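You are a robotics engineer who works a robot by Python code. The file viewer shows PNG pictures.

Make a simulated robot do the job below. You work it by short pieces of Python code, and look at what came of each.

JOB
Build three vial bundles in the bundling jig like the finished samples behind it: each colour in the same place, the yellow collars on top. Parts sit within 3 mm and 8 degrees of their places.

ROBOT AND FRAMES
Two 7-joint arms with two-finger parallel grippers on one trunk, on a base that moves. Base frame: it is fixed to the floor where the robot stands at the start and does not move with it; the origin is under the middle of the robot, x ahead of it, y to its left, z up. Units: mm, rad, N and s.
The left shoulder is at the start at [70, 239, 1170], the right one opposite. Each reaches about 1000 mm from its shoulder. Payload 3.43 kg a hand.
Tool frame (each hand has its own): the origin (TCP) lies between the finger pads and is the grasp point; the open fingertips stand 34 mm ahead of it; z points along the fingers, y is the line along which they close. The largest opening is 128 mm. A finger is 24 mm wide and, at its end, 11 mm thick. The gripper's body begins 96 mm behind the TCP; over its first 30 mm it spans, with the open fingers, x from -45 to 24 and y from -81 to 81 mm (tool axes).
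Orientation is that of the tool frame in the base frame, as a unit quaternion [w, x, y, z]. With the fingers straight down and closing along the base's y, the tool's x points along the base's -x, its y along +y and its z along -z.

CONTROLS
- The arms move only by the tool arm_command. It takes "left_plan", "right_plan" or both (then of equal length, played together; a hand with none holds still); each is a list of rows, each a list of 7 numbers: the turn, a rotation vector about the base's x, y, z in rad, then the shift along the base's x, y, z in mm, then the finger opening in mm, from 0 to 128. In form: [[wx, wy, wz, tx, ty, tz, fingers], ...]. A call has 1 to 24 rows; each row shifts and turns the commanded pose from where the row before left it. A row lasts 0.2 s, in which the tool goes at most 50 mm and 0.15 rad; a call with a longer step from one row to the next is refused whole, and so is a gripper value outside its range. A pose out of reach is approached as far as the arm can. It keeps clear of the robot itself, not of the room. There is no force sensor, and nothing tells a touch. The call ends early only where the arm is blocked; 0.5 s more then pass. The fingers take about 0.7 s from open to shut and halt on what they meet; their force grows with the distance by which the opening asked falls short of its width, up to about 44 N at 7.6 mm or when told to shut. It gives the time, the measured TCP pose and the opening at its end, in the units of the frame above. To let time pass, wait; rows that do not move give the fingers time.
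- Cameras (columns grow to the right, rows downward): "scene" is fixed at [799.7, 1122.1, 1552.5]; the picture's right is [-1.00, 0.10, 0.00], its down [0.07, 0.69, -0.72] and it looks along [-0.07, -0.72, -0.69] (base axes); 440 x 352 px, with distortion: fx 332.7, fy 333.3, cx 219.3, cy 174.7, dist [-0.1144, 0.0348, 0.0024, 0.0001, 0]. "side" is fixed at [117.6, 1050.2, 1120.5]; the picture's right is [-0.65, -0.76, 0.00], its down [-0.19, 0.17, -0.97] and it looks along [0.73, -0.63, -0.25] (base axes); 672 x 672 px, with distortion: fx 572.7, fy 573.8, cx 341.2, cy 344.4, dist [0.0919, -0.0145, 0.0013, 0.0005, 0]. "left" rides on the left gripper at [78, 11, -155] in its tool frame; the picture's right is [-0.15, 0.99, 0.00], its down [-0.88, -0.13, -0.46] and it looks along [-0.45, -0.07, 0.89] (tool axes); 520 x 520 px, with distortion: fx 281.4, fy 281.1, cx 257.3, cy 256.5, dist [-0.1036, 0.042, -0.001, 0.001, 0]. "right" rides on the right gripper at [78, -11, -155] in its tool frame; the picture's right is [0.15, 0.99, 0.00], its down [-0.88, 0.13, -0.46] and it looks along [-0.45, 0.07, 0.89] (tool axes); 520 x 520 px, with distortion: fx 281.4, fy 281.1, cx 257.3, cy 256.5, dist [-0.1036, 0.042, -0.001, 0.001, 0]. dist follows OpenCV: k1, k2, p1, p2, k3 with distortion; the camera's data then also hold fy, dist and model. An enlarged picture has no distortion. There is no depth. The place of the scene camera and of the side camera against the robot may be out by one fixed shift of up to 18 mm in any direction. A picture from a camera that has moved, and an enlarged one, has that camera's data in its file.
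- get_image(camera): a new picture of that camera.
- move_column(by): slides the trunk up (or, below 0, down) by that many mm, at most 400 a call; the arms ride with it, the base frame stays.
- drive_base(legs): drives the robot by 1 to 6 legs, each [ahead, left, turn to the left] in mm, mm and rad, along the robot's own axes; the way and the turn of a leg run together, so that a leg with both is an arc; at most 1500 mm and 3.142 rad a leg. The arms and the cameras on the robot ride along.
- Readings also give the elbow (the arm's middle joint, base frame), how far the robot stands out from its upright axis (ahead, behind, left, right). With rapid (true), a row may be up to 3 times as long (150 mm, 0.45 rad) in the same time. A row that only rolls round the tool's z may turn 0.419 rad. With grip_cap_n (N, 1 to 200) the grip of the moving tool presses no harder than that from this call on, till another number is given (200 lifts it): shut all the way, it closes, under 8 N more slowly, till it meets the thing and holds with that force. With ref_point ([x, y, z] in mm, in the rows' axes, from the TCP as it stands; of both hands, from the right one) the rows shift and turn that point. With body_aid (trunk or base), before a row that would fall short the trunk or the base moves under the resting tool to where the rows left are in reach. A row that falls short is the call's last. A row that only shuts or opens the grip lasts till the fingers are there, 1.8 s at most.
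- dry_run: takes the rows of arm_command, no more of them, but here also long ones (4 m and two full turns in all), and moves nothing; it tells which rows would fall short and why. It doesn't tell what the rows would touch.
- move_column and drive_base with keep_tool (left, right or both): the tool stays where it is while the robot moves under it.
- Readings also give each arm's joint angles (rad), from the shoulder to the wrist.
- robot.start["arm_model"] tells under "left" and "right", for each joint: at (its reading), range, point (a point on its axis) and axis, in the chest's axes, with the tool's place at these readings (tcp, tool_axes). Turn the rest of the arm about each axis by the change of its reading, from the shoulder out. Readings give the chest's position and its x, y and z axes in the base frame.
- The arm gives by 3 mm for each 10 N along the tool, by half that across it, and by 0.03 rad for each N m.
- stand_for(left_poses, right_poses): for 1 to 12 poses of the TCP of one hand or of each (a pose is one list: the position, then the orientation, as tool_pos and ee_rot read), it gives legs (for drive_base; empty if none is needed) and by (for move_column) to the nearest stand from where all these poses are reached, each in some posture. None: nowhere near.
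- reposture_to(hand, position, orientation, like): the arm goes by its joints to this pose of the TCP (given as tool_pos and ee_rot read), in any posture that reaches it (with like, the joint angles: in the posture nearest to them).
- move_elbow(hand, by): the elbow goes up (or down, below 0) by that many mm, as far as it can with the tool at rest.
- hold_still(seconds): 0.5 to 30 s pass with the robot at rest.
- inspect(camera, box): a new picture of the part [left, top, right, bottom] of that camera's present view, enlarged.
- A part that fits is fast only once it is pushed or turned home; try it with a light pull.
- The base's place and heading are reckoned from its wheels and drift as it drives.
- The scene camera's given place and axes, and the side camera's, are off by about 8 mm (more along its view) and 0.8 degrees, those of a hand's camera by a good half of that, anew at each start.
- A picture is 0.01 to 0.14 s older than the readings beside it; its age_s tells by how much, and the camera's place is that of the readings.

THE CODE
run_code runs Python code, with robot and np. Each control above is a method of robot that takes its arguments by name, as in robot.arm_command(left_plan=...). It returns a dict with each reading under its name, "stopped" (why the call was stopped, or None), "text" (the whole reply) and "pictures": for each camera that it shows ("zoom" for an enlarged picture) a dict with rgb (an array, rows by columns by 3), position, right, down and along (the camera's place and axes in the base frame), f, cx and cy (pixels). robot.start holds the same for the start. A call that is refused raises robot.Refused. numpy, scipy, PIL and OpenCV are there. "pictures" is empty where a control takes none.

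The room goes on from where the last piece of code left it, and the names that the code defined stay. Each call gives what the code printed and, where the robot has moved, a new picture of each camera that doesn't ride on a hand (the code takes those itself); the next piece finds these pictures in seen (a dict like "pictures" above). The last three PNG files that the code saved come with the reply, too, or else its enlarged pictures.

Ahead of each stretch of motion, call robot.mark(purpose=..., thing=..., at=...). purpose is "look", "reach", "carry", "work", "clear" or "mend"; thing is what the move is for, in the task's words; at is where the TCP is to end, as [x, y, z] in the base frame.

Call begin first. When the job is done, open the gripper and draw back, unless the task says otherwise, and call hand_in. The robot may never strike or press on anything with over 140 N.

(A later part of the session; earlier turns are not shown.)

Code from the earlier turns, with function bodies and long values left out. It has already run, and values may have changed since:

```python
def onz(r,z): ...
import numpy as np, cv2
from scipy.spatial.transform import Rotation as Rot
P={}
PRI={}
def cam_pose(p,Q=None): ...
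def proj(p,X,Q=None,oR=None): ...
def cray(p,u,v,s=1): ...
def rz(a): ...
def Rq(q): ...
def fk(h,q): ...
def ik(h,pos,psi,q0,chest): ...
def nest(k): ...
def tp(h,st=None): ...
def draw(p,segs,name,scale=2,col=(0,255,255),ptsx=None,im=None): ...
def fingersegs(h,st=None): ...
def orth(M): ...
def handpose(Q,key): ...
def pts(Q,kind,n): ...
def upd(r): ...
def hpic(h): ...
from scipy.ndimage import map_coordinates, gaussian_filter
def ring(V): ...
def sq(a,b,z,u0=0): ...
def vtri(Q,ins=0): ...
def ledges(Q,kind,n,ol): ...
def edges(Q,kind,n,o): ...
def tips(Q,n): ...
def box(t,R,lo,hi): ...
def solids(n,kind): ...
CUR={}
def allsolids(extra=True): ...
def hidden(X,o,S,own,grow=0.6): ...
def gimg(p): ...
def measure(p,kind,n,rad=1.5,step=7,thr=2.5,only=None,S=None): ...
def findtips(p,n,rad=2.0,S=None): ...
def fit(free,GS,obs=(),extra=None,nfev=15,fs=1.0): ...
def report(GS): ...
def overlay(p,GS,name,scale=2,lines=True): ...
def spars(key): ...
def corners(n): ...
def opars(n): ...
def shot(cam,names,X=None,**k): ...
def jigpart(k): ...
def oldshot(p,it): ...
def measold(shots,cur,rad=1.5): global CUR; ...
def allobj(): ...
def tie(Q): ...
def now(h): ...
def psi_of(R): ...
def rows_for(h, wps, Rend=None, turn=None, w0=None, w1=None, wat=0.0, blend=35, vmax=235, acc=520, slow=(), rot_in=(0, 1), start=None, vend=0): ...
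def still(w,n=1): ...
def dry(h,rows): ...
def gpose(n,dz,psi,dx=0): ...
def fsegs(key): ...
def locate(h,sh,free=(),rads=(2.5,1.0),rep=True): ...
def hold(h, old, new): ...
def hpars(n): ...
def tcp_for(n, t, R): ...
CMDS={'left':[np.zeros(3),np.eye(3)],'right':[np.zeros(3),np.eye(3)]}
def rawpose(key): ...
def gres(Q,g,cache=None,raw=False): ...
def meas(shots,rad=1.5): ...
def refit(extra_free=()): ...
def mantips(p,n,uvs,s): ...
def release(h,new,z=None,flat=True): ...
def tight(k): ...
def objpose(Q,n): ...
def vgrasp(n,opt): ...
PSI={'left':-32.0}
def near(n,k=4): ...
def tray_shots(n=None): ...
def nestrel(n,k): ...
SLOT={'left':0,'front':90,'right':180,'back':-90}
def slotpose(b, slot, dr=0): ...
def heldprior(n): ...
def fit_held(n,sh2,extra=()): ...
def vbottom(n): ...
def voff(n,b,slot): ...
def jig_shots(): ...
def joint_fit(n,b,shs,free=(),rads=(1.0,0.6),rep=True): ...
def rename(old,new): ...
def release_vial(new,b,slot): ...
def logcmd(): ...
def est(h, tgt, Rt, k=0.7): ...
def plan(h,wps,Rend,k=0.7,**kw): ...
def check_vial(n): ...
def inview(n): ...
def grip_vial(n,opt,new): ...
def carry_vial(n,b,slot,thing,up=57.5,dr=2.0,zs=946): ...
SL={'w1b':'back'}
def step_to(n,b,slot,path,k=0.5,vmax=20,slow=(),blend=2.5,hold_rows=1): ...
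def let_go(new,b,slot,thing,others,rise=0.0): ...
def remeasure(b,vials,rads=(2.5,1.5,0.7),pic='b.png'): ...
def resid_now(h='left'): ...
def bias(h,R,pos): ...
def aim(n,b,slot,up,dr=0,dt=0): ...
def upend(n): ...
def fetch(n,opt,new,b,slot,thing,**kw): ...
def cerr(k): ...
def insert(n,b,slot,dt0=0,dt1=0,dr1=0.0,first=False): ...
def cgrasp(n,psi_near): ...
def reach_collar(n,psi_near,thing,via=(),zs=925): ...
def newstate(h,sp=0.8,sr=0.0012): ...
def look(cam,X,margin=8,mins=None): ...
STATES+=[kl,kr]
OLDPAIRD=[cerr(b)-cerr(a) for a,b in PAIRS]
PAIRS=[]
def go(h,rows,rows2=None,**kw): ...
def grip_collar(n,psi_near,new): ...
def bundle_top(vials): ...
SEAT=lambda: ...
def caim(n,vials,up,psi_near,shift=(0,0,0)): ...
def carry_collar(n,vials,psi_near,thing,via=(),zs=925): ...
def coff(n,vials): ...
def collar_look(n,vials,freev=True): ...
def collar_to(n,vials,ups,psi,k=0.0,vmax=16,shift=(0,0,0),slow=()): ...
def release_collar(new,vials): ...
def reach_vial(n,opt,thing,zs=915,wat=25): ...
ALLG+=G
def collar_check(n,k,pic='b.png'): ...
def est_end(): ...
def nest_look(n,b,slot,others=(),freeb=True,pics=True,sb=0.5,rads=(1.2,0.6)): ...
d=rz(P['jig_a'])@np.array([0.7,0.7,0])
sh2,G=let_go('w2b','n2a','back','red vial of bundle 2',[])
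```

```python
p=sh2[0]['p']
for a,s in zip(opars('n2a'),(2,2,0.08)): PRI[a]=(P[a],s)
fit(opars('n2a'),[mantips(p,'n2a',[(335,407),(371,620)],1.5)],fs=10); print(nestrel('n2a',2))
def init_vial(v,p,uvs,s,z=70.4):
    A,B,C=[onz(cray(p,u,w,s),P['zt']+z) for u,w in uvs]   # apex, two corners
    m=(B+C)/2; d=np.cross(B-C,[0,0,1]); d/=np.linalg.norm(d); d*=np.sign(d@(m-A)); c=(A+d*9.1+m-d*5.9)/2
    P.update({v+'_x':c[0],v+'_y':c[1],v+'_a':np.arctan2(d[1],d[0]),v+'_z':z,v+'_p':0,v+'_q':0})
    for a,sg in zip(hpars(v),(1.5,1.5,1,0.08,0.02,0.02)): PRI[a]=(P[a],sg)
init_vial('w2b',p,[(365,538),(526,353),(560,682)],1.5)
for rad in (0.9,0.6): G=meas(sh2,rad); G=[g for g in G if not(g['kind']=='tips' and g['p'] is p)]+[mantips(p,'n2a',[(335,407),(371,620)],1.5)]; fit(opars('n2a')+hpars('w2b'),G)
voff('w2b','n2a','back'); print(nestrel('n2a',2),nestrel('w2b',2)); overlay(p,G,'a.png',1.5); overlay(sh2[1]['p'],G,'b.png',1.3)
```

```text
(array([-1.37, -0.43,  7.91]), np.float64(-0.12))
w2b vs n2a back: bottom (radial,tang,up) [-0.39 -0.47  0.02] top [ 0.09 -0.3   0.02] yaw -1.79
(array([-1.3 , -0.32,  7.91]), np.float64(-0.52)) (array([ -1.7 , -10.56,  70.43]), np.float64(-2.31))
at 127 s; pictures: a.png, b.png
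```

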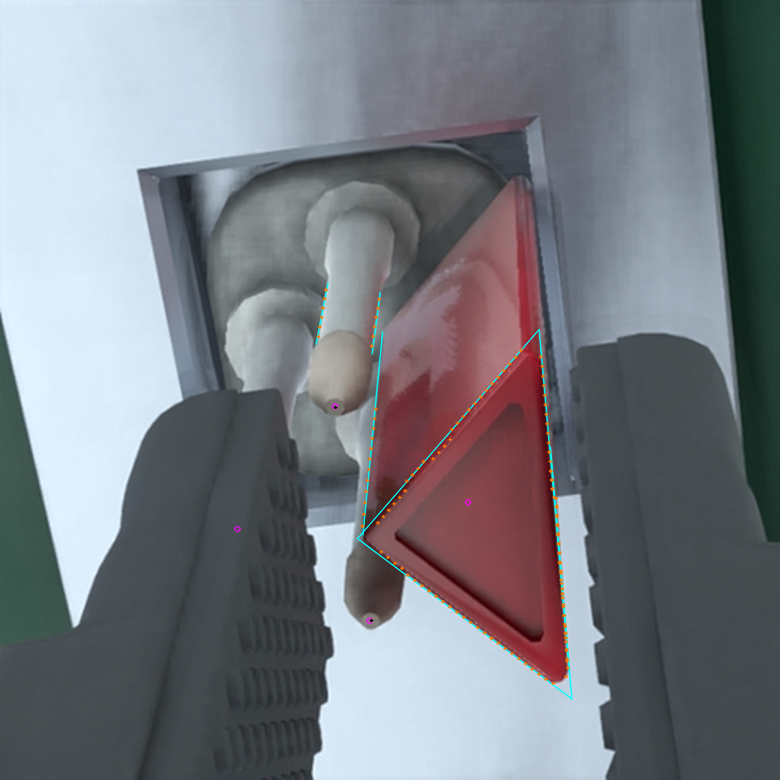

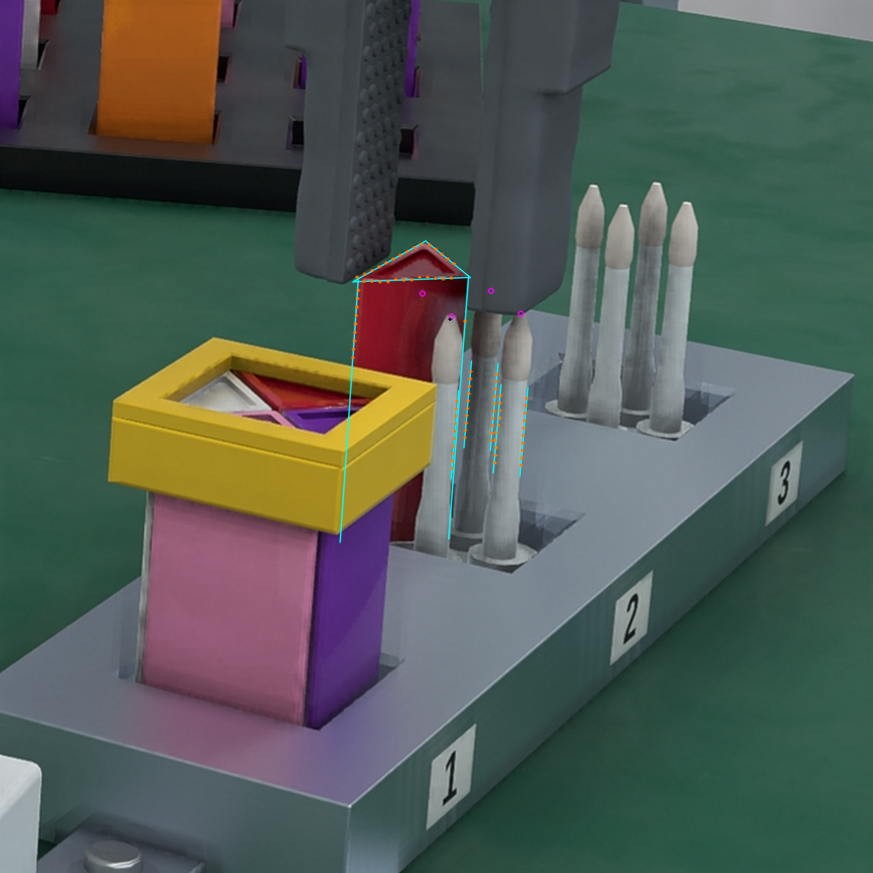

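```python
fetch('v02','B','h6','n2a','right','purple vial for bundle 2')
sh2,G=nest_look('h6','n2a','right',['w2b'])
```

```text
Ls65 left rows 12 t=130.8 at [841.28 179.11 881.53] psi -145.38 tilt mrad [-1.76 -1.88] miss [-0.86  0.03 -1.47] w 31.4 q [ 1.34  0.53 -1.33  1.47  1.36 -1.67 -1.63]
   track err [-1.17 -0.32 -1.47  1.41  2.36  0.29]
Ls65 corr [-1.24  1.1   0.71  1.45 -0.7  -0.13] tcp [840.04 180.21 882.24] psi -145.39 tilt [-1.06 -0.43]
left Ls65 vial v02 115 med|r| 0.08  p90 0.63 mm
target [842.05 179.31 861.5 ]
Ls66 left rows 4 t=132.6 at [843.81 178.19 862.25] psi -145.45 tilt mrad [ 2.64 -0.06] miss [ 2.13 -1.29  1.11] w 15.7 q [ 1.32  0.52 -1.34  1.45  1.33 -1.64 -1.64]
   track err [-0.27 -0.5   0.35  2.44 -0.72 -1.88]
Ls66 corr [-0.58  0.64 -0.04  0.69 -0.28 -1.62] tcp [843.24 178.83 862.2 ] psi -145.54 tilt [2.92 0.62]
{'h6_x': 0.77, 'h6_y': -2.28, 'h6_z': -22.7, 'h6_a': -89.77, 'h6_p': 0.0, 'h6_q': -0.0}
h6 [  1.08  -1.4  -22.46 -90.02   1.53   0.67]
Ls67 left rows 24 t=138.4 at [571.44 345.09 932.27] psi 12.36 tilt mrad [-7.36  1.32] miss [ 1.34 -0.98 -0.3 ] w 15.7 q [ 1.26  1.23 -1.22  2.37  1.55 -1.69  1.33]
   track err [ 0.49 -0.84  0.01  1.25  5.59 -0.29]
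Ls67 corr [-0.27  0.65 -0.01 -0.47  0.75 -0.58] tcp [571.17 345.75 932.26] psi 12.32 tilt [-8.11  0.86]
Ls67 corr [-0.46  0.54 -0.02  0.31 -0.64 -0.51] tcp [570.98 345.63 932.25] tilt [-6.71  1.64]
h6 [  1.39  -1.21 -22.47 -90.1    1.21  -5.48] sd [0.07 0.04 0.09 0.19 1.64 1.5 ]
left Ls67 vial h6 78 med|r| 0.04  p90 0.16 mm
side  vial h6 75 med|r| 0.05  p90 0.10 mm
scene  vial h6 31 med|r| 0.13  p90 0.55 mm
h6 vs n2a right: bottom (radial,tang,up) [ 2.24 -0.11 57.27] top [ 2.11  0.16 57.27] yaw -0.10
w2b vs n2a back: bottom (radial,tang,up) [-0.19 -0.41 -0.08] top [-0.   -0.39 -0.08] yaw -1.38
base (array([-1.27, -0.38,  7.91]), np.float64(-0.62)) cerr [ 0.03 -0.31 -0.01  1.57  4.94 -0.79]
at 138 s; pictures: scene, side, a.png, b.png
```

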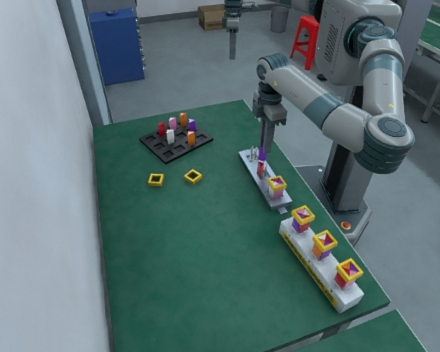

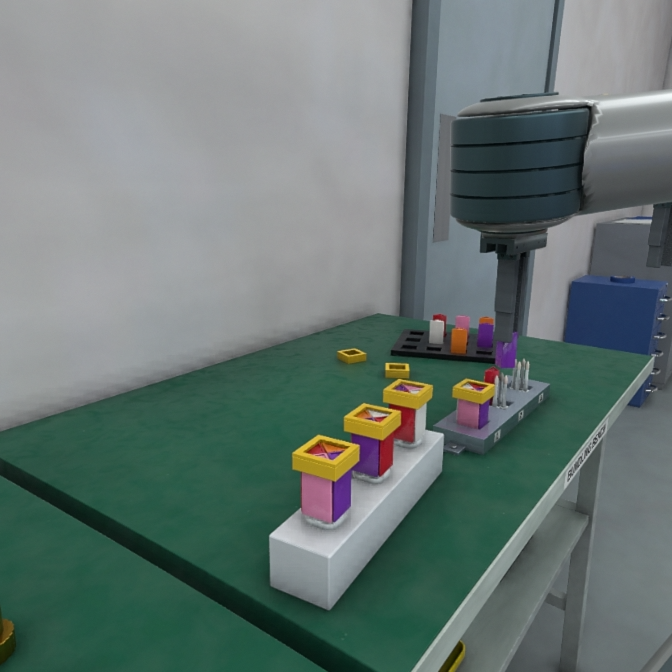

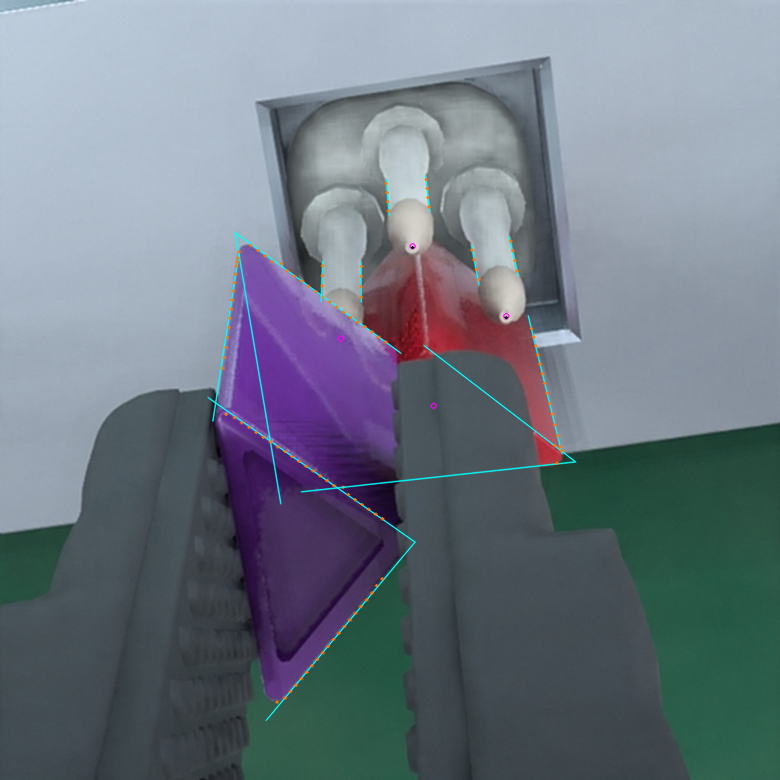

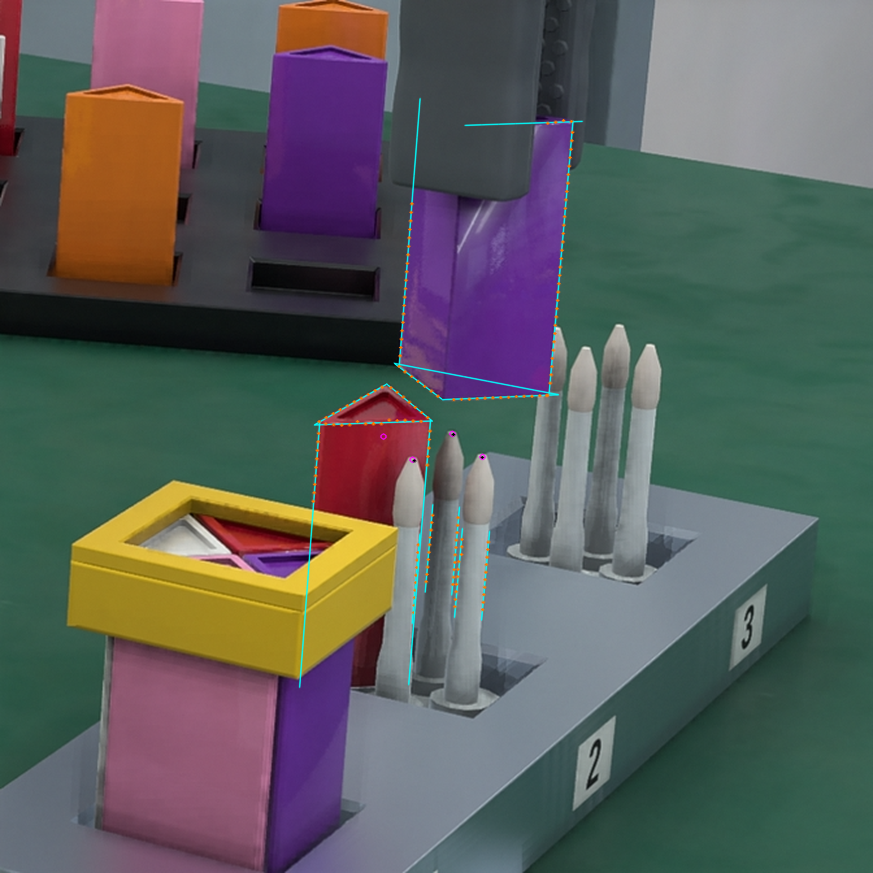

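```python
def est_end():
    D=[np.mean(OLDPAIRD,0)*0.5]+[cerr(b)-cerr(a) for a,b in PAIRS]; d=np.mean(D,0); cur=cerr(CUR['left']); e=cur+d*0.7
    last=np.mean([cerr(b) for a,b in PAIRS[-2:]],0); e=0.6*e+0.4*last
    c,Rcm=CMDS['left']; print('expected end error',e*[1,1,1,1e3,1e3,1e3])
    return c+e[:3],Rot.from_rotvec(e[3:]).as_matrix()@Rcm
def upend(n): return 34+P[n+'_z']+2.3
def seat_vial(n,b,slot,new,thing,others,**kw):
    z0=P[n+'_z']; first=kw.get('first',False); end=upend(n)-(5 if first else 0)
    insert(n,b,slot,**kw)
    sh2,G=nest_look(n,b,slot,others,pics=False); overlay(sh2[1]['p'],G,'c.png',1.2)
    bot,top=voff(n,b,slot); g=[g for g in G if g['n']==n and g['p']['cam']=='left'][0]
    assert abs(P[n+'_z']-z0)<1.0 and abs(bot[2]-end)<1.8 and np.abs(bot[:2]).max()<2 and np.median(np.abs(gres(P,g,raw=True)))*g['mmpx']<0.15,'check the insertion'
    return let_go(new,b,slot,thing,others)
sh2,G=seat_vial('h6','n2a','right','w2r','purple vial of bundle 2',['w2b'],dt0=-0.6,dr1=-0.5,dt1=-0.2)
```

```text
expected end error [-0.18 -0.28  0.19  1.28  3.53 -0.64]
Ls68 left rows 10 t=140.7 at [571.36 347.65 890.07] psi 12.87 tilt mrad [0.31 1.7 ] miss [ 1.18 -0.33  1.47] w 15.7 q [ 1.23  1.25 -1.31  2.37  1.45 -1.6   1.33]
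   track err [ 1.22 -0.64  1.46 -2.13  0.84 -3.78]
Ls68 corr [ 0.03  0.71 -0.48 -1.14  0.83 -0.58] tcp [571.39 348.36 889.59] psi 12.83 tilt [-0.52  0.56]
Ls68 corr [-0.07  0.66 -0.48 -0.66 -0.26 -0.55] tcp [571.29 348.3  889.59] tilt [0.57 1.04]
h6 [  1.31  -1.23 -22.44 -89.88   3.64  -2.22] sd [0.07 0.04 0.09 0.26 1.94 1.78]
left Ls68 vial h6 81 med|r| 0.04  p90 0.20 mm
side  vial h6 42 med|r| 0.15  p90 0.21 mm
scene  vial h6 10 med|r| 0.38  p90 1.20 mm
h6 vs n2a right: bottom (radial,tang,up) [-0.34  1.38 14.65] top [-0.41  1.14 14.65] yaw 0.52
w2b vs n2a back: bottom (radial,tang,up) [ 0.06 -0.07 -0.11] top [ 0.43 -0.47 -0.11] yaw 0.56
base (array([-1.29, -0.35,  7.91]), np.float64(-0.52)) cerr [ 1.14  0.02  0.98 -2.79  0.58 -4.34]
h6 vs n2a right: bottom (radial,tang,up) [-0.34  1.38 14.65] top [-0.41  1.14 14.65] yaw 0.52
Ls69 left rows 1 t=141.2 at [571.42 346.99 889.41] psi 13.34 tilt mrad [-1.55 -0.95] miss [ 0.13 -1.31 -0.18] w 22.6 q [ 1.23  1.25 -1.31  2.36  1.45 -1.6   1.33]
   track err [ 1.28 -1.3   0.8  -4.78  2.68  4.49]
Ls69 corr [-0.04  1.74 -0.02  0.08  0.52 -0.59] tcp [571.39 348.73 889.38] psi 13.31 tilt [-2.07 -0.87]
Ls69 corr [-0.03  1.81 -0.01 -0.5   0.67 -0.72] tcp [571.39 348.8  889.4 ] tilt [-2.22 -1.45]
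w2b vs n2a back: bottom (radial,tang,up) [-0.5  -0.39 -0.16] top [-0.08 -1.19 -0.17] yaw -3.28
w2r vs n2a right: bottom (radial,tang,up) [ 2.9   0.02 -0.51] top [ 1.53 -0.47 -0.53] yaw -5.68
base (array([-0.12, -1.07,  7.91]), np.float64(2.08)) cerr [ 1.25  0.52  0.79 -5.28  3.35  3.77]
at 141 s; pictures: scene, side, c.png, a.png, b.png
```

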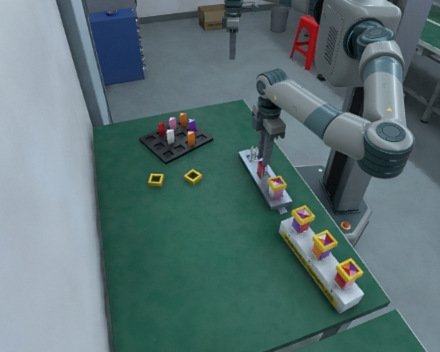

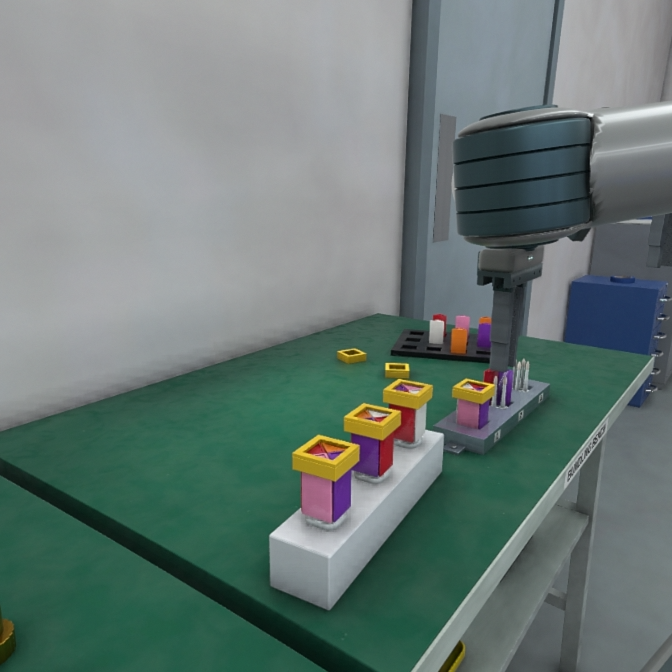

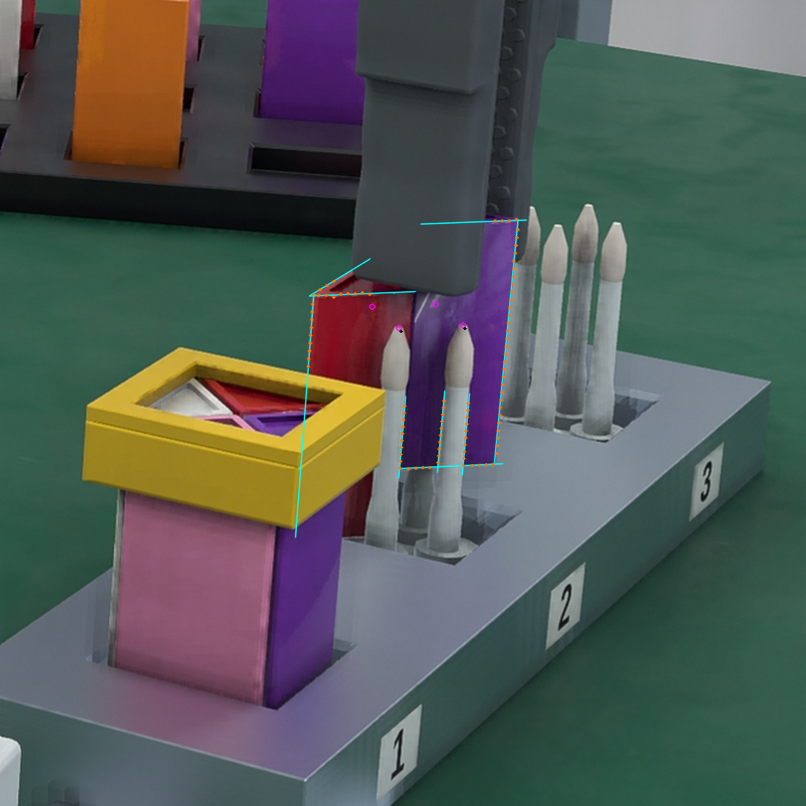

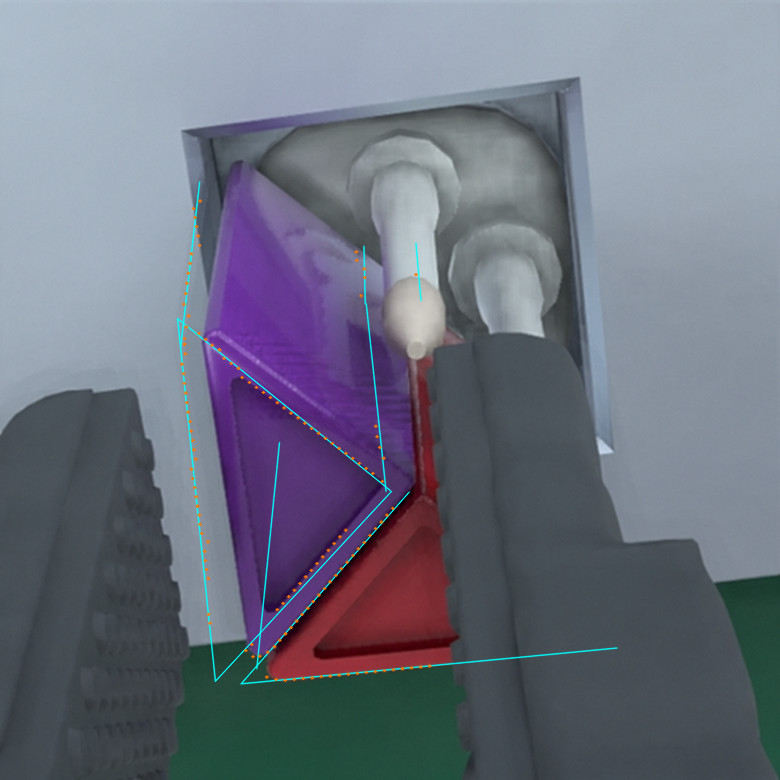

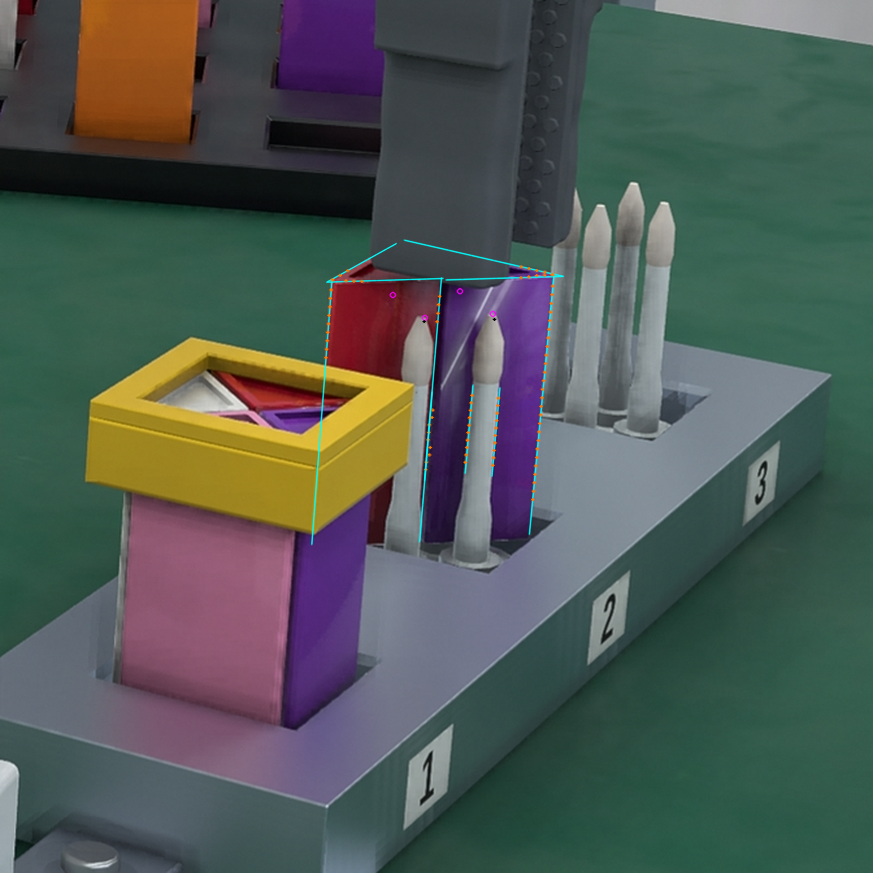

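```python
def gradmag(p):
    if 'gx' not in p:
        G=gimg(p); p['gx']=np.stack([gaussian_filter(g,0.8,order=(0,1)) for g in G],-1); p['gy']=np.stack([gaussian_filter(g,0.8,order=(1,0)) for g in G],-1)
    return p['gx'],p['gy']
def samples(p,items,S):
    o,Rm=cam_pose(p); X=[];T=[]
    for kd,n in items:
        if kd=='tips': continue
        E=edges(P,kd,n,o); skip=set()
        if kd=='vial':
            dv=E[6:12,0].mean(0)-o; ss=(E[6:12,0]-o)@np.cross(dv,[0,0,1]); skip=set(range(6,12))-{6+int(np.argmax(ss)),6+int(np.argmin(ss))}|{12,13,14}
        for i,(A,B) in enumerate(E):
            if i in skip: continue
            x=A+np.linspace(.12,.88,9)[:,None]*(B-A); ok=~hidden(x,o,S,n); X+=list(x[ok]); T+=[(B-A)/np.linalg.norm(B-A)]*int(ok.sum())
    return np.array(X),np.array(T)
def coarse(b,vials,shs,rng=3.0):
    k=int(b[1]); c=nest(k); P.update({b+'_x':c[0],b+'_y':c[1],b+'_a':P['jig_a']})
    for v in vials:
        t,R=slotpose(b,SL[v]); P.update({v+'_x':t[0],v+'_y':t[1],v+'_z':t[2]-P['zt'],v+'_a':np.arctan2(R[1,0],R[0,0]),v+'_p':0,v+'_q':0})
    S=allsolids(); data=[]
    for s in shs:
        X,T=samples(s['p'],[i for i in s['it'] if i[1]==b or i[1] in vials],S)
        if len(X): data.append((s['p'],X,T,cam_pose(s['p']))+gradmag(s['p']))
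    best=(-1,)
    for du in np.arange(-rng,rng+.01,0.25):
        for dv in np.arange(-rng,rng+.01,0.25):
            d=rz(P['jig_a'])@np.array([du,dv,0]); sc=0
            for p,X,T,oR,gx,gy in data:
                uv=proj(p,X+d,oR=oR); tt=proj(p,X+d+T,oR=oR)-uv; tt/=np.linalg.norm(tt,axis=1)[:,None]
                I=np.clip(np.round(uv).astype(int),0,[gx.shape[1]-1,gx.shape[0]-1]); g=np.linalg.norm(gx[I[:,1],I[:,0]]*tt[:,1:2]-gy[I[:,1],I[:,0]]*tt[:,0:1],axis=1); sc+=np.minimum(g,7).sum()
            if sc>best[0]: best=(sc,du,dv,d)
    d=best[3]; print('coarse',best[1:3])
    for n in [b]+list(vials):
        P[n+'_x']+=d[0]; P[n+'_y']+=d[1]
    for a,s in zip(opars(b),(0.7,0.7,0.025)): PRI[a]=(P[a],s)
    for v in vials:
        for a,sg in zip(hpars(v),(0.8,0.8,0.6,0.05,0.012,0.012)): PRI[a]=(P[a],sg)
def refind(b,vials,shs):
    coarse(b,vials,shs)
    for rad in (0.9,0.6): G=meas(shs,rad); G=[g for g in G if not(g['kind']=='tips' and g['p']['cam']=='left' and len(g['I'])<2)]; fit(opars(b)+sum([hpars(v) for v in vials],[]),G)
    for v in vials: voff(v,b,SL[v])
    print('base',nestrel(b,int(b[1]))); overlay(shs[0]['p'],G,'a.png',1.5); overlay(shs[1]['p'],G,'b.png',1.3); return G
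def let_go(new,b,slot,thing,others):
    release_vial(new,b,slot); SL[new]=slot
    robot.mark(purpose='clear',thing=thing,at=now('left')[0].round(1).tolist())
    go('left',still(23)); G=locate('left',jig_shots(),rep=False); ALLG.extend(G); STATES.append(CUR['left'])
    vs=list(others)+[new]; sh2=[shot(c,[b]+vs) for c in ('left','side','scene')]
    return sh2,refind(b,vs,sh2)
G=refind('n2a',['w2b','w2r'],sh2)
```

```text
coarse (np.float64(1.0), np.float64(-0.5))
w2b vs n2a back: bottom (radial,tang,up) [-0.   -0.88  0.18] top [0.23 0.07 0.17] yaw 1.80
w2r vs n2a right: bottom (radial,tang,up) [-0.14  0.    0.09] top [-0.05  0.16  0.09] yaw 1.90
base (array([ 0.82, -0.55,  7.91]), np.float64(-2.63))
at 141 s; pictures: a.png, b.png
```

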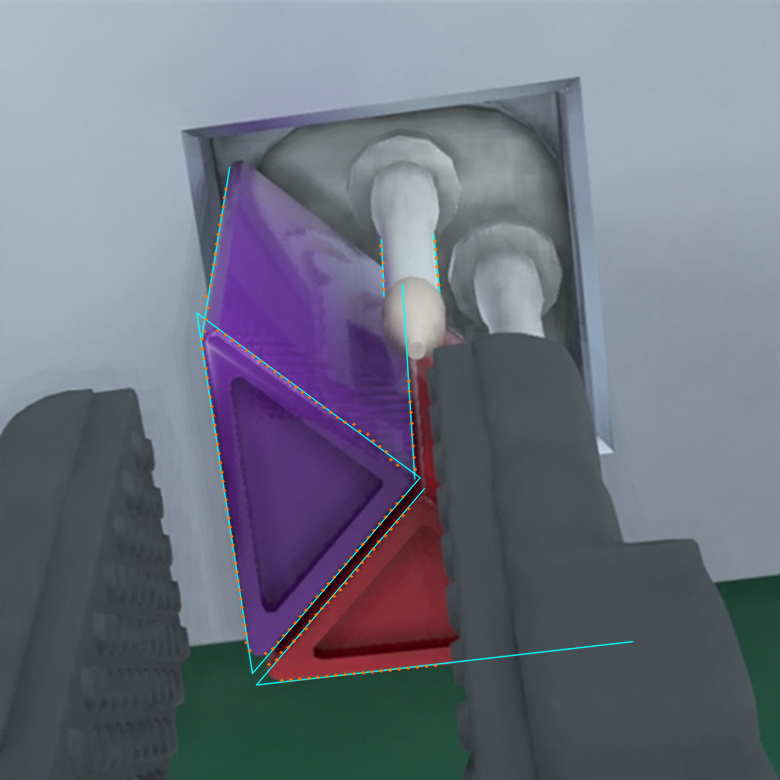

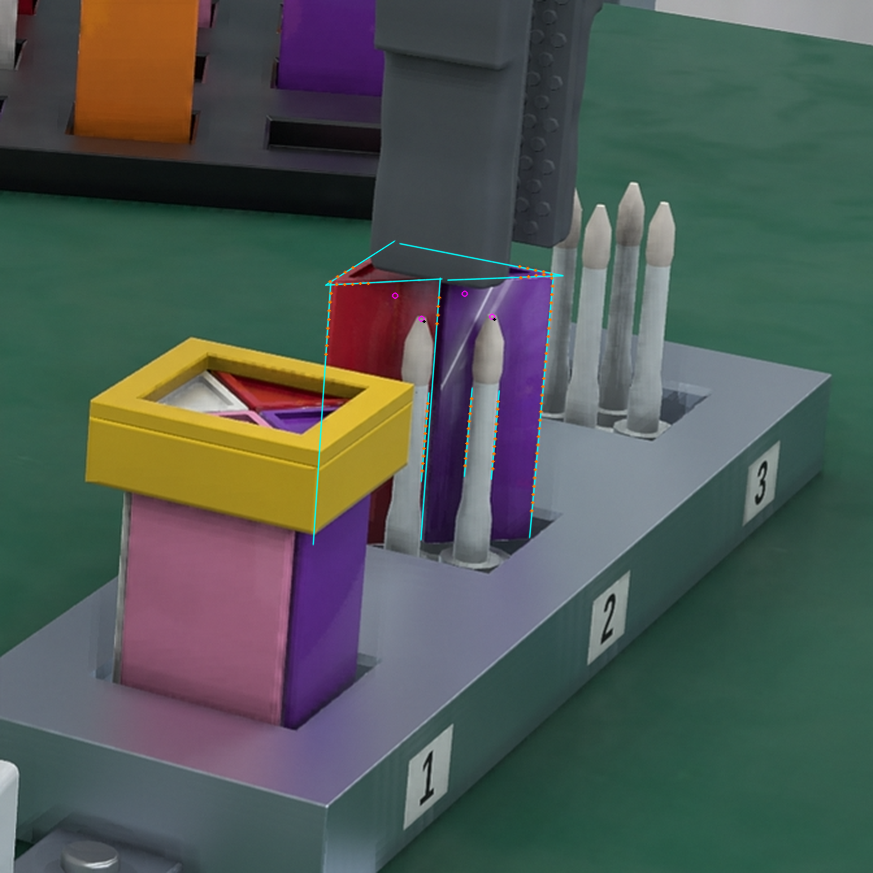

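```python
def pretest(n,opt,b,slot):
    t,Rg,psi=vgrasp(n,opt); p0=now('left')[0]; ts=slotpose(b,slot)[0]; a=np.degrees(P['jig_a'])+SLOT[slot]-90-(180 if opt=='B' else 0); a+=360*round((-30-a)/360)
    W=[(np.r_[p0[:2],925],PSI['left']),(np.r_[t[:2],925],psi),(t,psi),(np.r_[t[:2],946],psi),(np.r_[ts[:2],946],a),(np.r_[ts[:2],885],a)]; rows=[]; p,c=p0,PSI['left']
    for q,ps in W:
        for i in range(3): rows.append([0,0,float(np.radians(ps-c)/3),*map(float,(q-p)/3),20])
        p,c=q,ps
    tx=robot.dry_run(left_plan=rows)['text']; print(opt,a,tx); return 'every row is in reach' in tx
opt='A' if pretest('v01','A','n2a','front') else 'B'
fetch('v01',opt,'h7','n2a','front','orange vial for bundle 2')
sh2,G=nest_look('h7','n2a','front',['w2b','w2r'])
```

```text
A 102.95644847820972 every row is in reach
Ls70 left rows 11 t=144.0 at [802.3  150.06 883.09] psi 34.24 tilt mrad [ 2.28 -0.11] miss [ 0.07 -1.01 -1.02] w 31.8 q [ 1.33  0.53 -1.33  1.62  1.36 -1.69  1.65]
   track err [ 1.32 -0.5  -0.24 -0.59 -0.64 -3.37]
Ls70 corr [-0.17  1.34  0.66  3.12  0.49  0.32] tcp [802.13 151.39 883.76] psi 34.26 tilt [1.78 3.01]
left Ls70 vial v01 117 med|r| 0.10  p90 0.41 mm
target [800.91 150.93 861.55]
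Ls71 left rows 4 t=146.2 at [799.57 150.36 861.06] psi 34.69 tilt mrad [-3.99  0.22] miss [-1.67 -0.7  -0.55] w 15.5 q [ 1.32  0.53 -1.36  1.62  1.35 -1.66  1.66]
   track err [-0.52  0.14 -0.13  2.17  4.32  2.76]
Ls71 corr [ 0.67  0.63  0.36 -0.98  0.04 -1.19] tcp [800.24 150.99 861.42] psi 34.62 tilt [-4.03 -0.75]
{'h7_x': 0.61, 'h7_y': 0.72, 'h7_z': -21.87, 'h7_a': 89.78, 'h7_p': -0.0, 'h7_q': 0.0}
h7 [  1.06   1.51 -21.59  90.13  -2.06  18.72]
Ls72 left rows 13 t=149.3 at [559.5  354.41 931.95] psi 100.20 tilt mrad [-15.56  -8.21] miss [ 0.32 -1.68  0.66] w 15.5 q [ 1.31  1.28 -1.29  2.38  1.56 -1.65  2.84]
   track err [ 0.46 -0.91  0.89 -5.18 -2.92  0.21]
Ls72 corr [ 0.24  0.88 -0.42  0.75  0.31 -1.07] tcp [559.74 355.28 931.53] psi 100.14 tilt [-15.89  -7.44]
Ls72 corr [ 0.71  0.83 -0.4   1.    3.62 -1.3 ] tcp [560.21 355.24 931.56] tilt [-19.19  -7.2 ]
h7 [  0.92   1.48 -21.64  89.92  -5.88  13.29] sd [0.06 0.04 0.1  0.16 1.67 1.04]
left Ls72 vial h7 94 med|r| 0.06  p90 0.24 mm
side  vial h7 73 med|r| 0.07  p90 0.19 mm
scene  vial h7 33 med|r| 0.15  p90 0.49 mm
h7 vs n2a front: bottom (radial,tang,up) [ 1.76  0.99 57.45] top [ 1.39  1.11 57.45] yaw 0.34
w2b vs n2a back: bottom (radial,tang,up) [ 0.12 -0.25  0.09] top [0.27 0.01 0.09] yaw 2.12
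w2r vs n2a right: bottom (radial,tang,up) [-0.1   0.21 -0.39] top [-0.02  0.34 -0.39] yaw 2.54
base (array([ 0.79, -0.55,  7.91]), np.float64(-3.26)) cerr [ 1.18 -0.07  0.5  -4.19  0.71 -1.08]
at 149 s; pictures: scene, side, a.png, b.png
```

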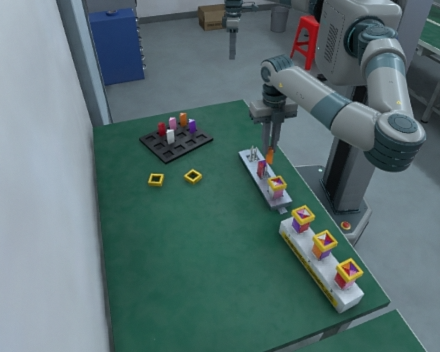

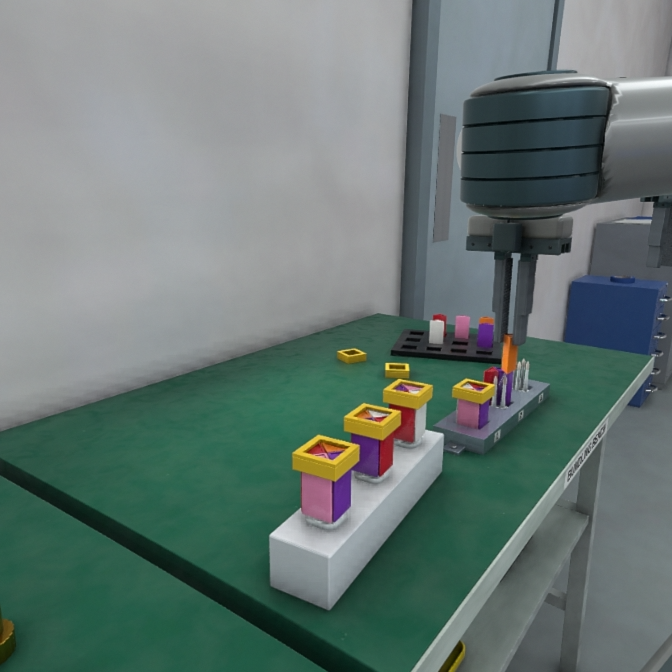

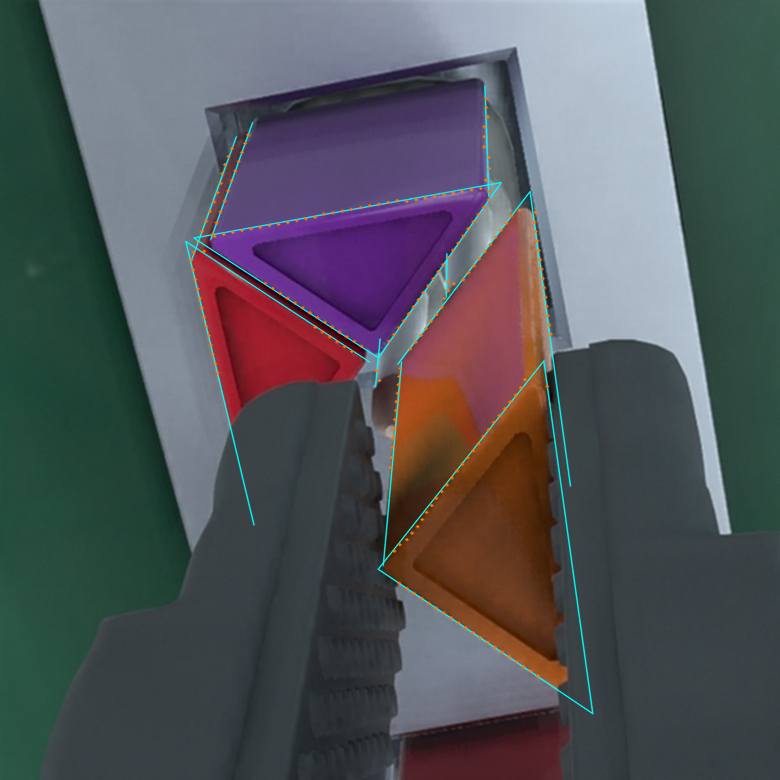

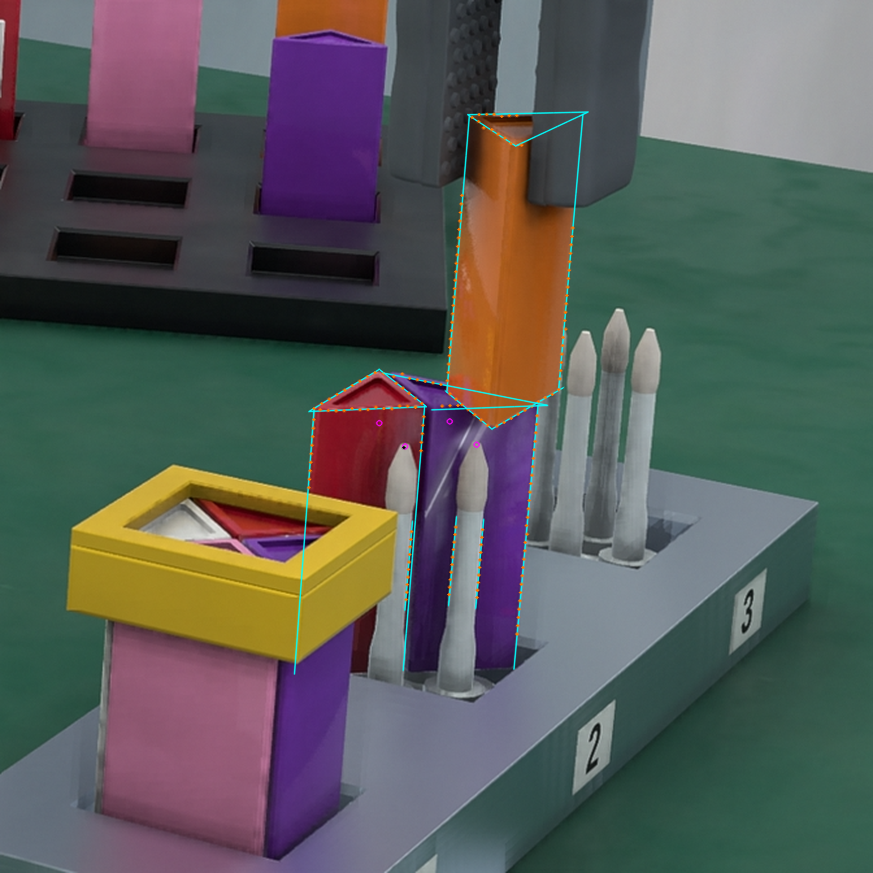

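```python
sh2,G=seat_vial('h7','n2a','front','w2f','orange vial of bundle 2',['w2b','w2r'],dt0=-0.2,dr1=0.2,dt1=0.6)
```

```text
expected end error [ 0.97 -0.06  0.74 -3.44  0.19 -2.18]
Ls73 left rows 9 t=151.3 at [559.53 354.09 889.22] psi 103.37 tilt mrad [-17.55  -8.54] miss [-1.84 -1.95  0.68] w 15.5 q [ 1.22  1.28 -1.33  2.37  1.45 -1.58  2.88]
   track err [-0.67 -2.02  1.18 -3.19  5.97  3.55]
Ls73 corr [ 0.45  2.04 -0.24  0.38  0.13 -0.39] tcp [559.97 356.14 888.97] psi 103.35 tilt [-17.69  -8.16]
Ls73 corr [ 0.58  2.11 -0.22 -0.18  1.35 -0.67] tcp [560.11 356.2  888.99] tilt [-18.91  -8.72]
h7 [  0.99   1.48 -21.79  90.14  -4.6   12.61] sd [0.06 0.04 0.08 0.17 1.67 1.05]
left Ls73 vial h7 69 med|r| 0.03  p90 0.12 mm
side  vial h7 74 med|r| 0.06  p90 0.15 mm
scene  vial h7 24 med|r| 0.28  p90 0.51 mm
h7 vs n2a front: bottom (radial,tang,up) [ 1.41  0.13 14.74] top [ 0.99  0.13 14.74] yaw 3.42
w2b vs n2a back: bottom (radial,tang,up) [ 0.   -0.43  0.11] top [ 0.11 -0.21  0.11] yaw 1.82
w2r vs n2a right: bottom (radial,tang,up) [-0.21  0.04 -0.1 ] top [-0.03  0.22 -0.1 ] yaw 1.84
base (array([ 0.82, -0.15,  7.91]), np.float64(-2.9)) cerr [-0.09  0.09  0.96 -3.38  7.32  2.88]
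h7 vs n2a front: bottom (radial,tang,up) [ 1.41  0.13 14.74] top [ 0.99  0.13 14.74] yaw 3.42
Ls74 left rows 1 t=151.8 at [559.68 356.19 889.04] psi 103.43 tilt mrad [-8.96 -8.53] miss [-0.43 -0.01  0.05] w 23.2 q [ 1.22  1.28 -1.33  2.38  1.44 -1.57  2.88]
   track err [-0.52  0.07  1.   -3.18 -2.62  4.48]
Ls74 corr [-0.39  0.43 -1.25 -0.64  0.13 -1.15] tcp [559.29 356.62 887.79] psi 103.36 tilt [-9.1  -9.16]
coarse (np.float64(0.75), np.float64(0.25))
w2b vs n2a back: bottom (radial,tang,up) [-0.18 -0.62  0.06] top [-0.38 -0.55  0.06] yaw -0.75
w2r vs n2a right: bottom (radial,tang,up) [-0.24 -0.73 -0.44] top [-0.16 -0.64 -0.44] yaw -0.30
w2f vs n2a front: bottom (radial,tang,up) [0.42 0.34 0.03] top [ 0.99 -0.02  0.02] yaw -0.17
base (array([ 0.67, -0.49,  7.91]), np.float64(-0.53))
at 152 s; pictures: scene, side, c.png, a.png, b.png
```

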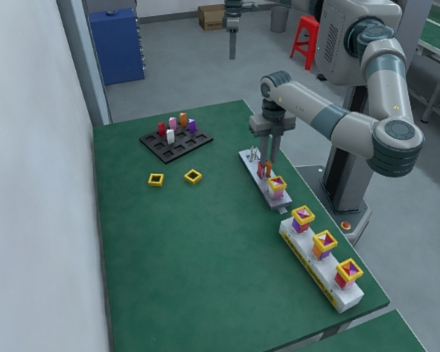

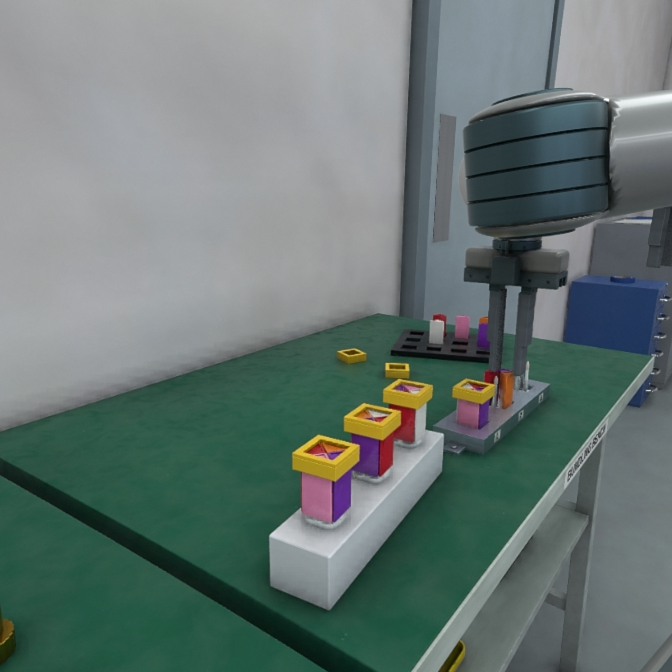

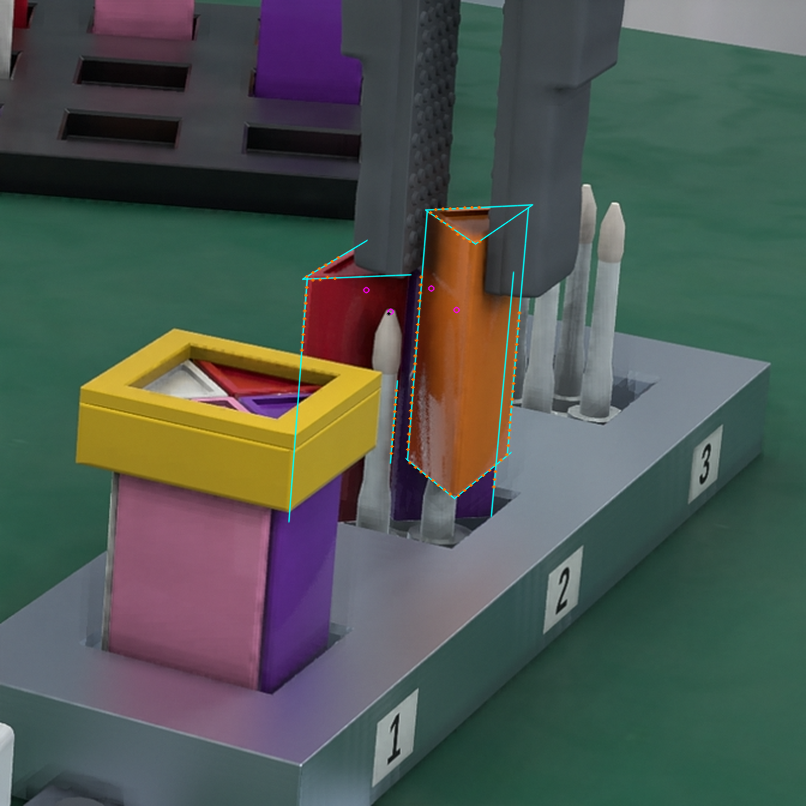

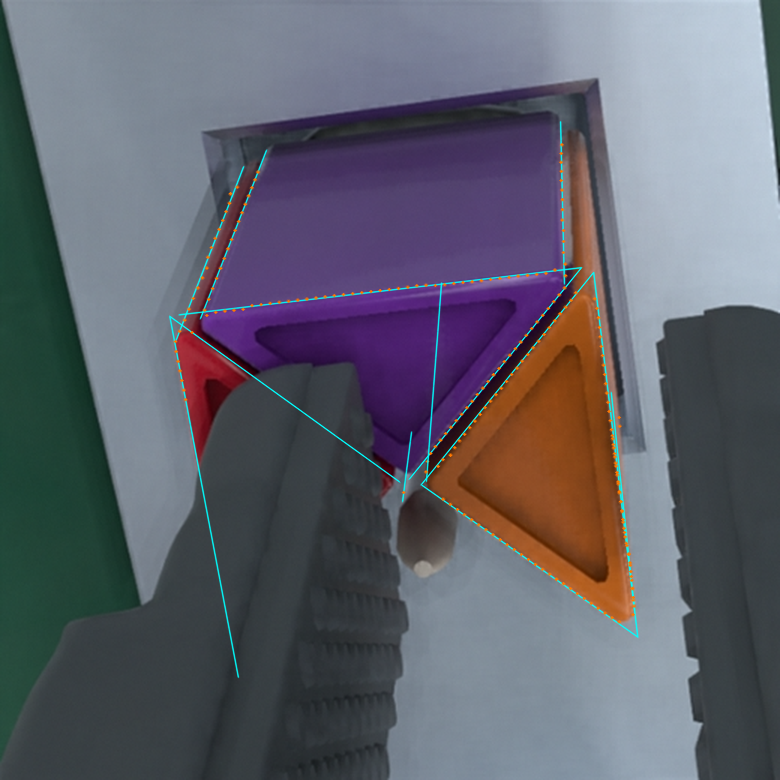

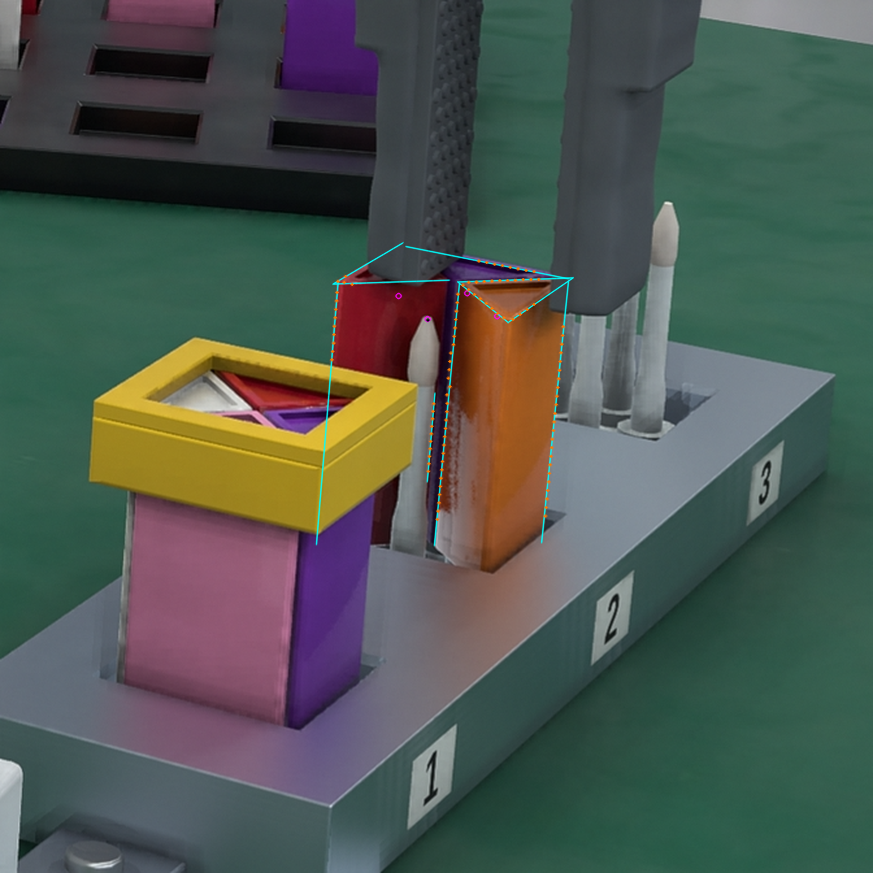

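```python
import inspect as _i
fetch('v12','A','h8','n2a','left','white vial for bundle 2')
_=nest_look('h8','n2a','left',['w2b','w2r','w2f'])
```

```text
Ls75 left rows 13 t=155.0 at [877.35 127.96 883.6 ] psi 34.81 tilt mrad [2.1  3.24] miss [ 2.44 -2.    0.58] w 31.5 q [ 1.42  0.38 -1.42  1.28  1.4  -1.61  1.49]
   track err [ 1.54 -1.49  0.33  5.48 -1.51  4.23]
Ls75 corr [-0.65  0.19 -0.47 -1.04  2.81 -1.64] tcp [876.71 128.16 883.13] psi 34.72 tilt [-0.71  2.2 ]
left Ls75 vial v12 118 med|r| 0.08  p90 0.89 mm
target [876.02 129.94 861.56]
Ls76 left rows 4 t=157.8 at [875.2  131.18 860.79] psi 34.57 tilt mrad [-3.04 -3.81] miss [-1.03  1.77 -0.64] w 15.4 q [ 1.38  0.39 -1.42  1.27  1.38 -1.59  1.47]
   track err [-0.14  0.47 -0.77 -0.6   4.62  1.72]
Ls76 corr [ 0.17  0.03  0.07 -0.24  1.46 -1.9 ] tcp [875.38 131.22 860.86] psi 34.47 tilt [-4.5  -4.05]
{'h8_x': -0.06, 'h8_y': -0.22, 'h8_z': -21.3, 'h8_a': 90.11, 'h8_p': -0.01, 'h8_q': -0.0}
h8 [ -0.2    1.55 -21.12  90.38  -0.62  30.43]
Ls77 left rows 14 t=161.8 at [568.79 367.77 930.03] psi 12.12 tilt mrad [-5.1  26.68] miss [ 1.68 -1.09 -0.04] w 15.4 q [ 1.33  1.29 -1.31  2.37  1.53 -1.66  1.27]
   track err [ 1.72 -0.58 -0.74 -3.57  0.81  2.61]
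Ls77 corr [-1.08  1.11  0.17 -0.45  0.63 -1.28] tcp [567.71 368.87 930.2 ] psi 12.05 tilt [-5.69 26.24]
Ls77 corr [-1.21  0.93  0.18  0.64 -0.41 -1.1 ] tcp [567.58 368.7  930.21] tilt [-4.66 27.33]
h8 [ -0.24   1.48 -21.2   90.01  -5.26  26.09] sd [0.06 0.04 0.09 0.17 1.58 1.1 ]
left Ls77 vial h8 95 med|r| 0.04  p90 0.18 mm
side  vial h8 76 med|r| 0.04  p90 0.12 mm
scene  vial h8 31 med|r| 0.11  p90 0.42 mm
h8 vs n2a left: bottom (radial,tang,up) [ 2.22 -0.55 56.57] top [ 2.13 -0.21 56.56] yaw -0.33
w2b vs n2a back: bottom (radial,tang,up) [-0.35 -0.3   0.12] top [-0.19 -0.48  0.12] yaw 0.29
w2r vs n2a right: bottom (radial,tang,up) [-0.21 -0.54 -0.4 ] top [-0.07 -0.63 -0.4 ] yaw -0.16
w2f vs n2a front: bottom (radial,tang,up) [ 0.69 -0.18  0.03] top [ 0.94 -0.11  0.03] yaw 0.19
base (array([ 0.66, -0.52,  7.91]), np.float64(-0.56)) cerr [ 0.51  0.36 -0.56 -2.93  0.41  1.52]
at 162 s; pictures: scene, side, a.png, b.png
```

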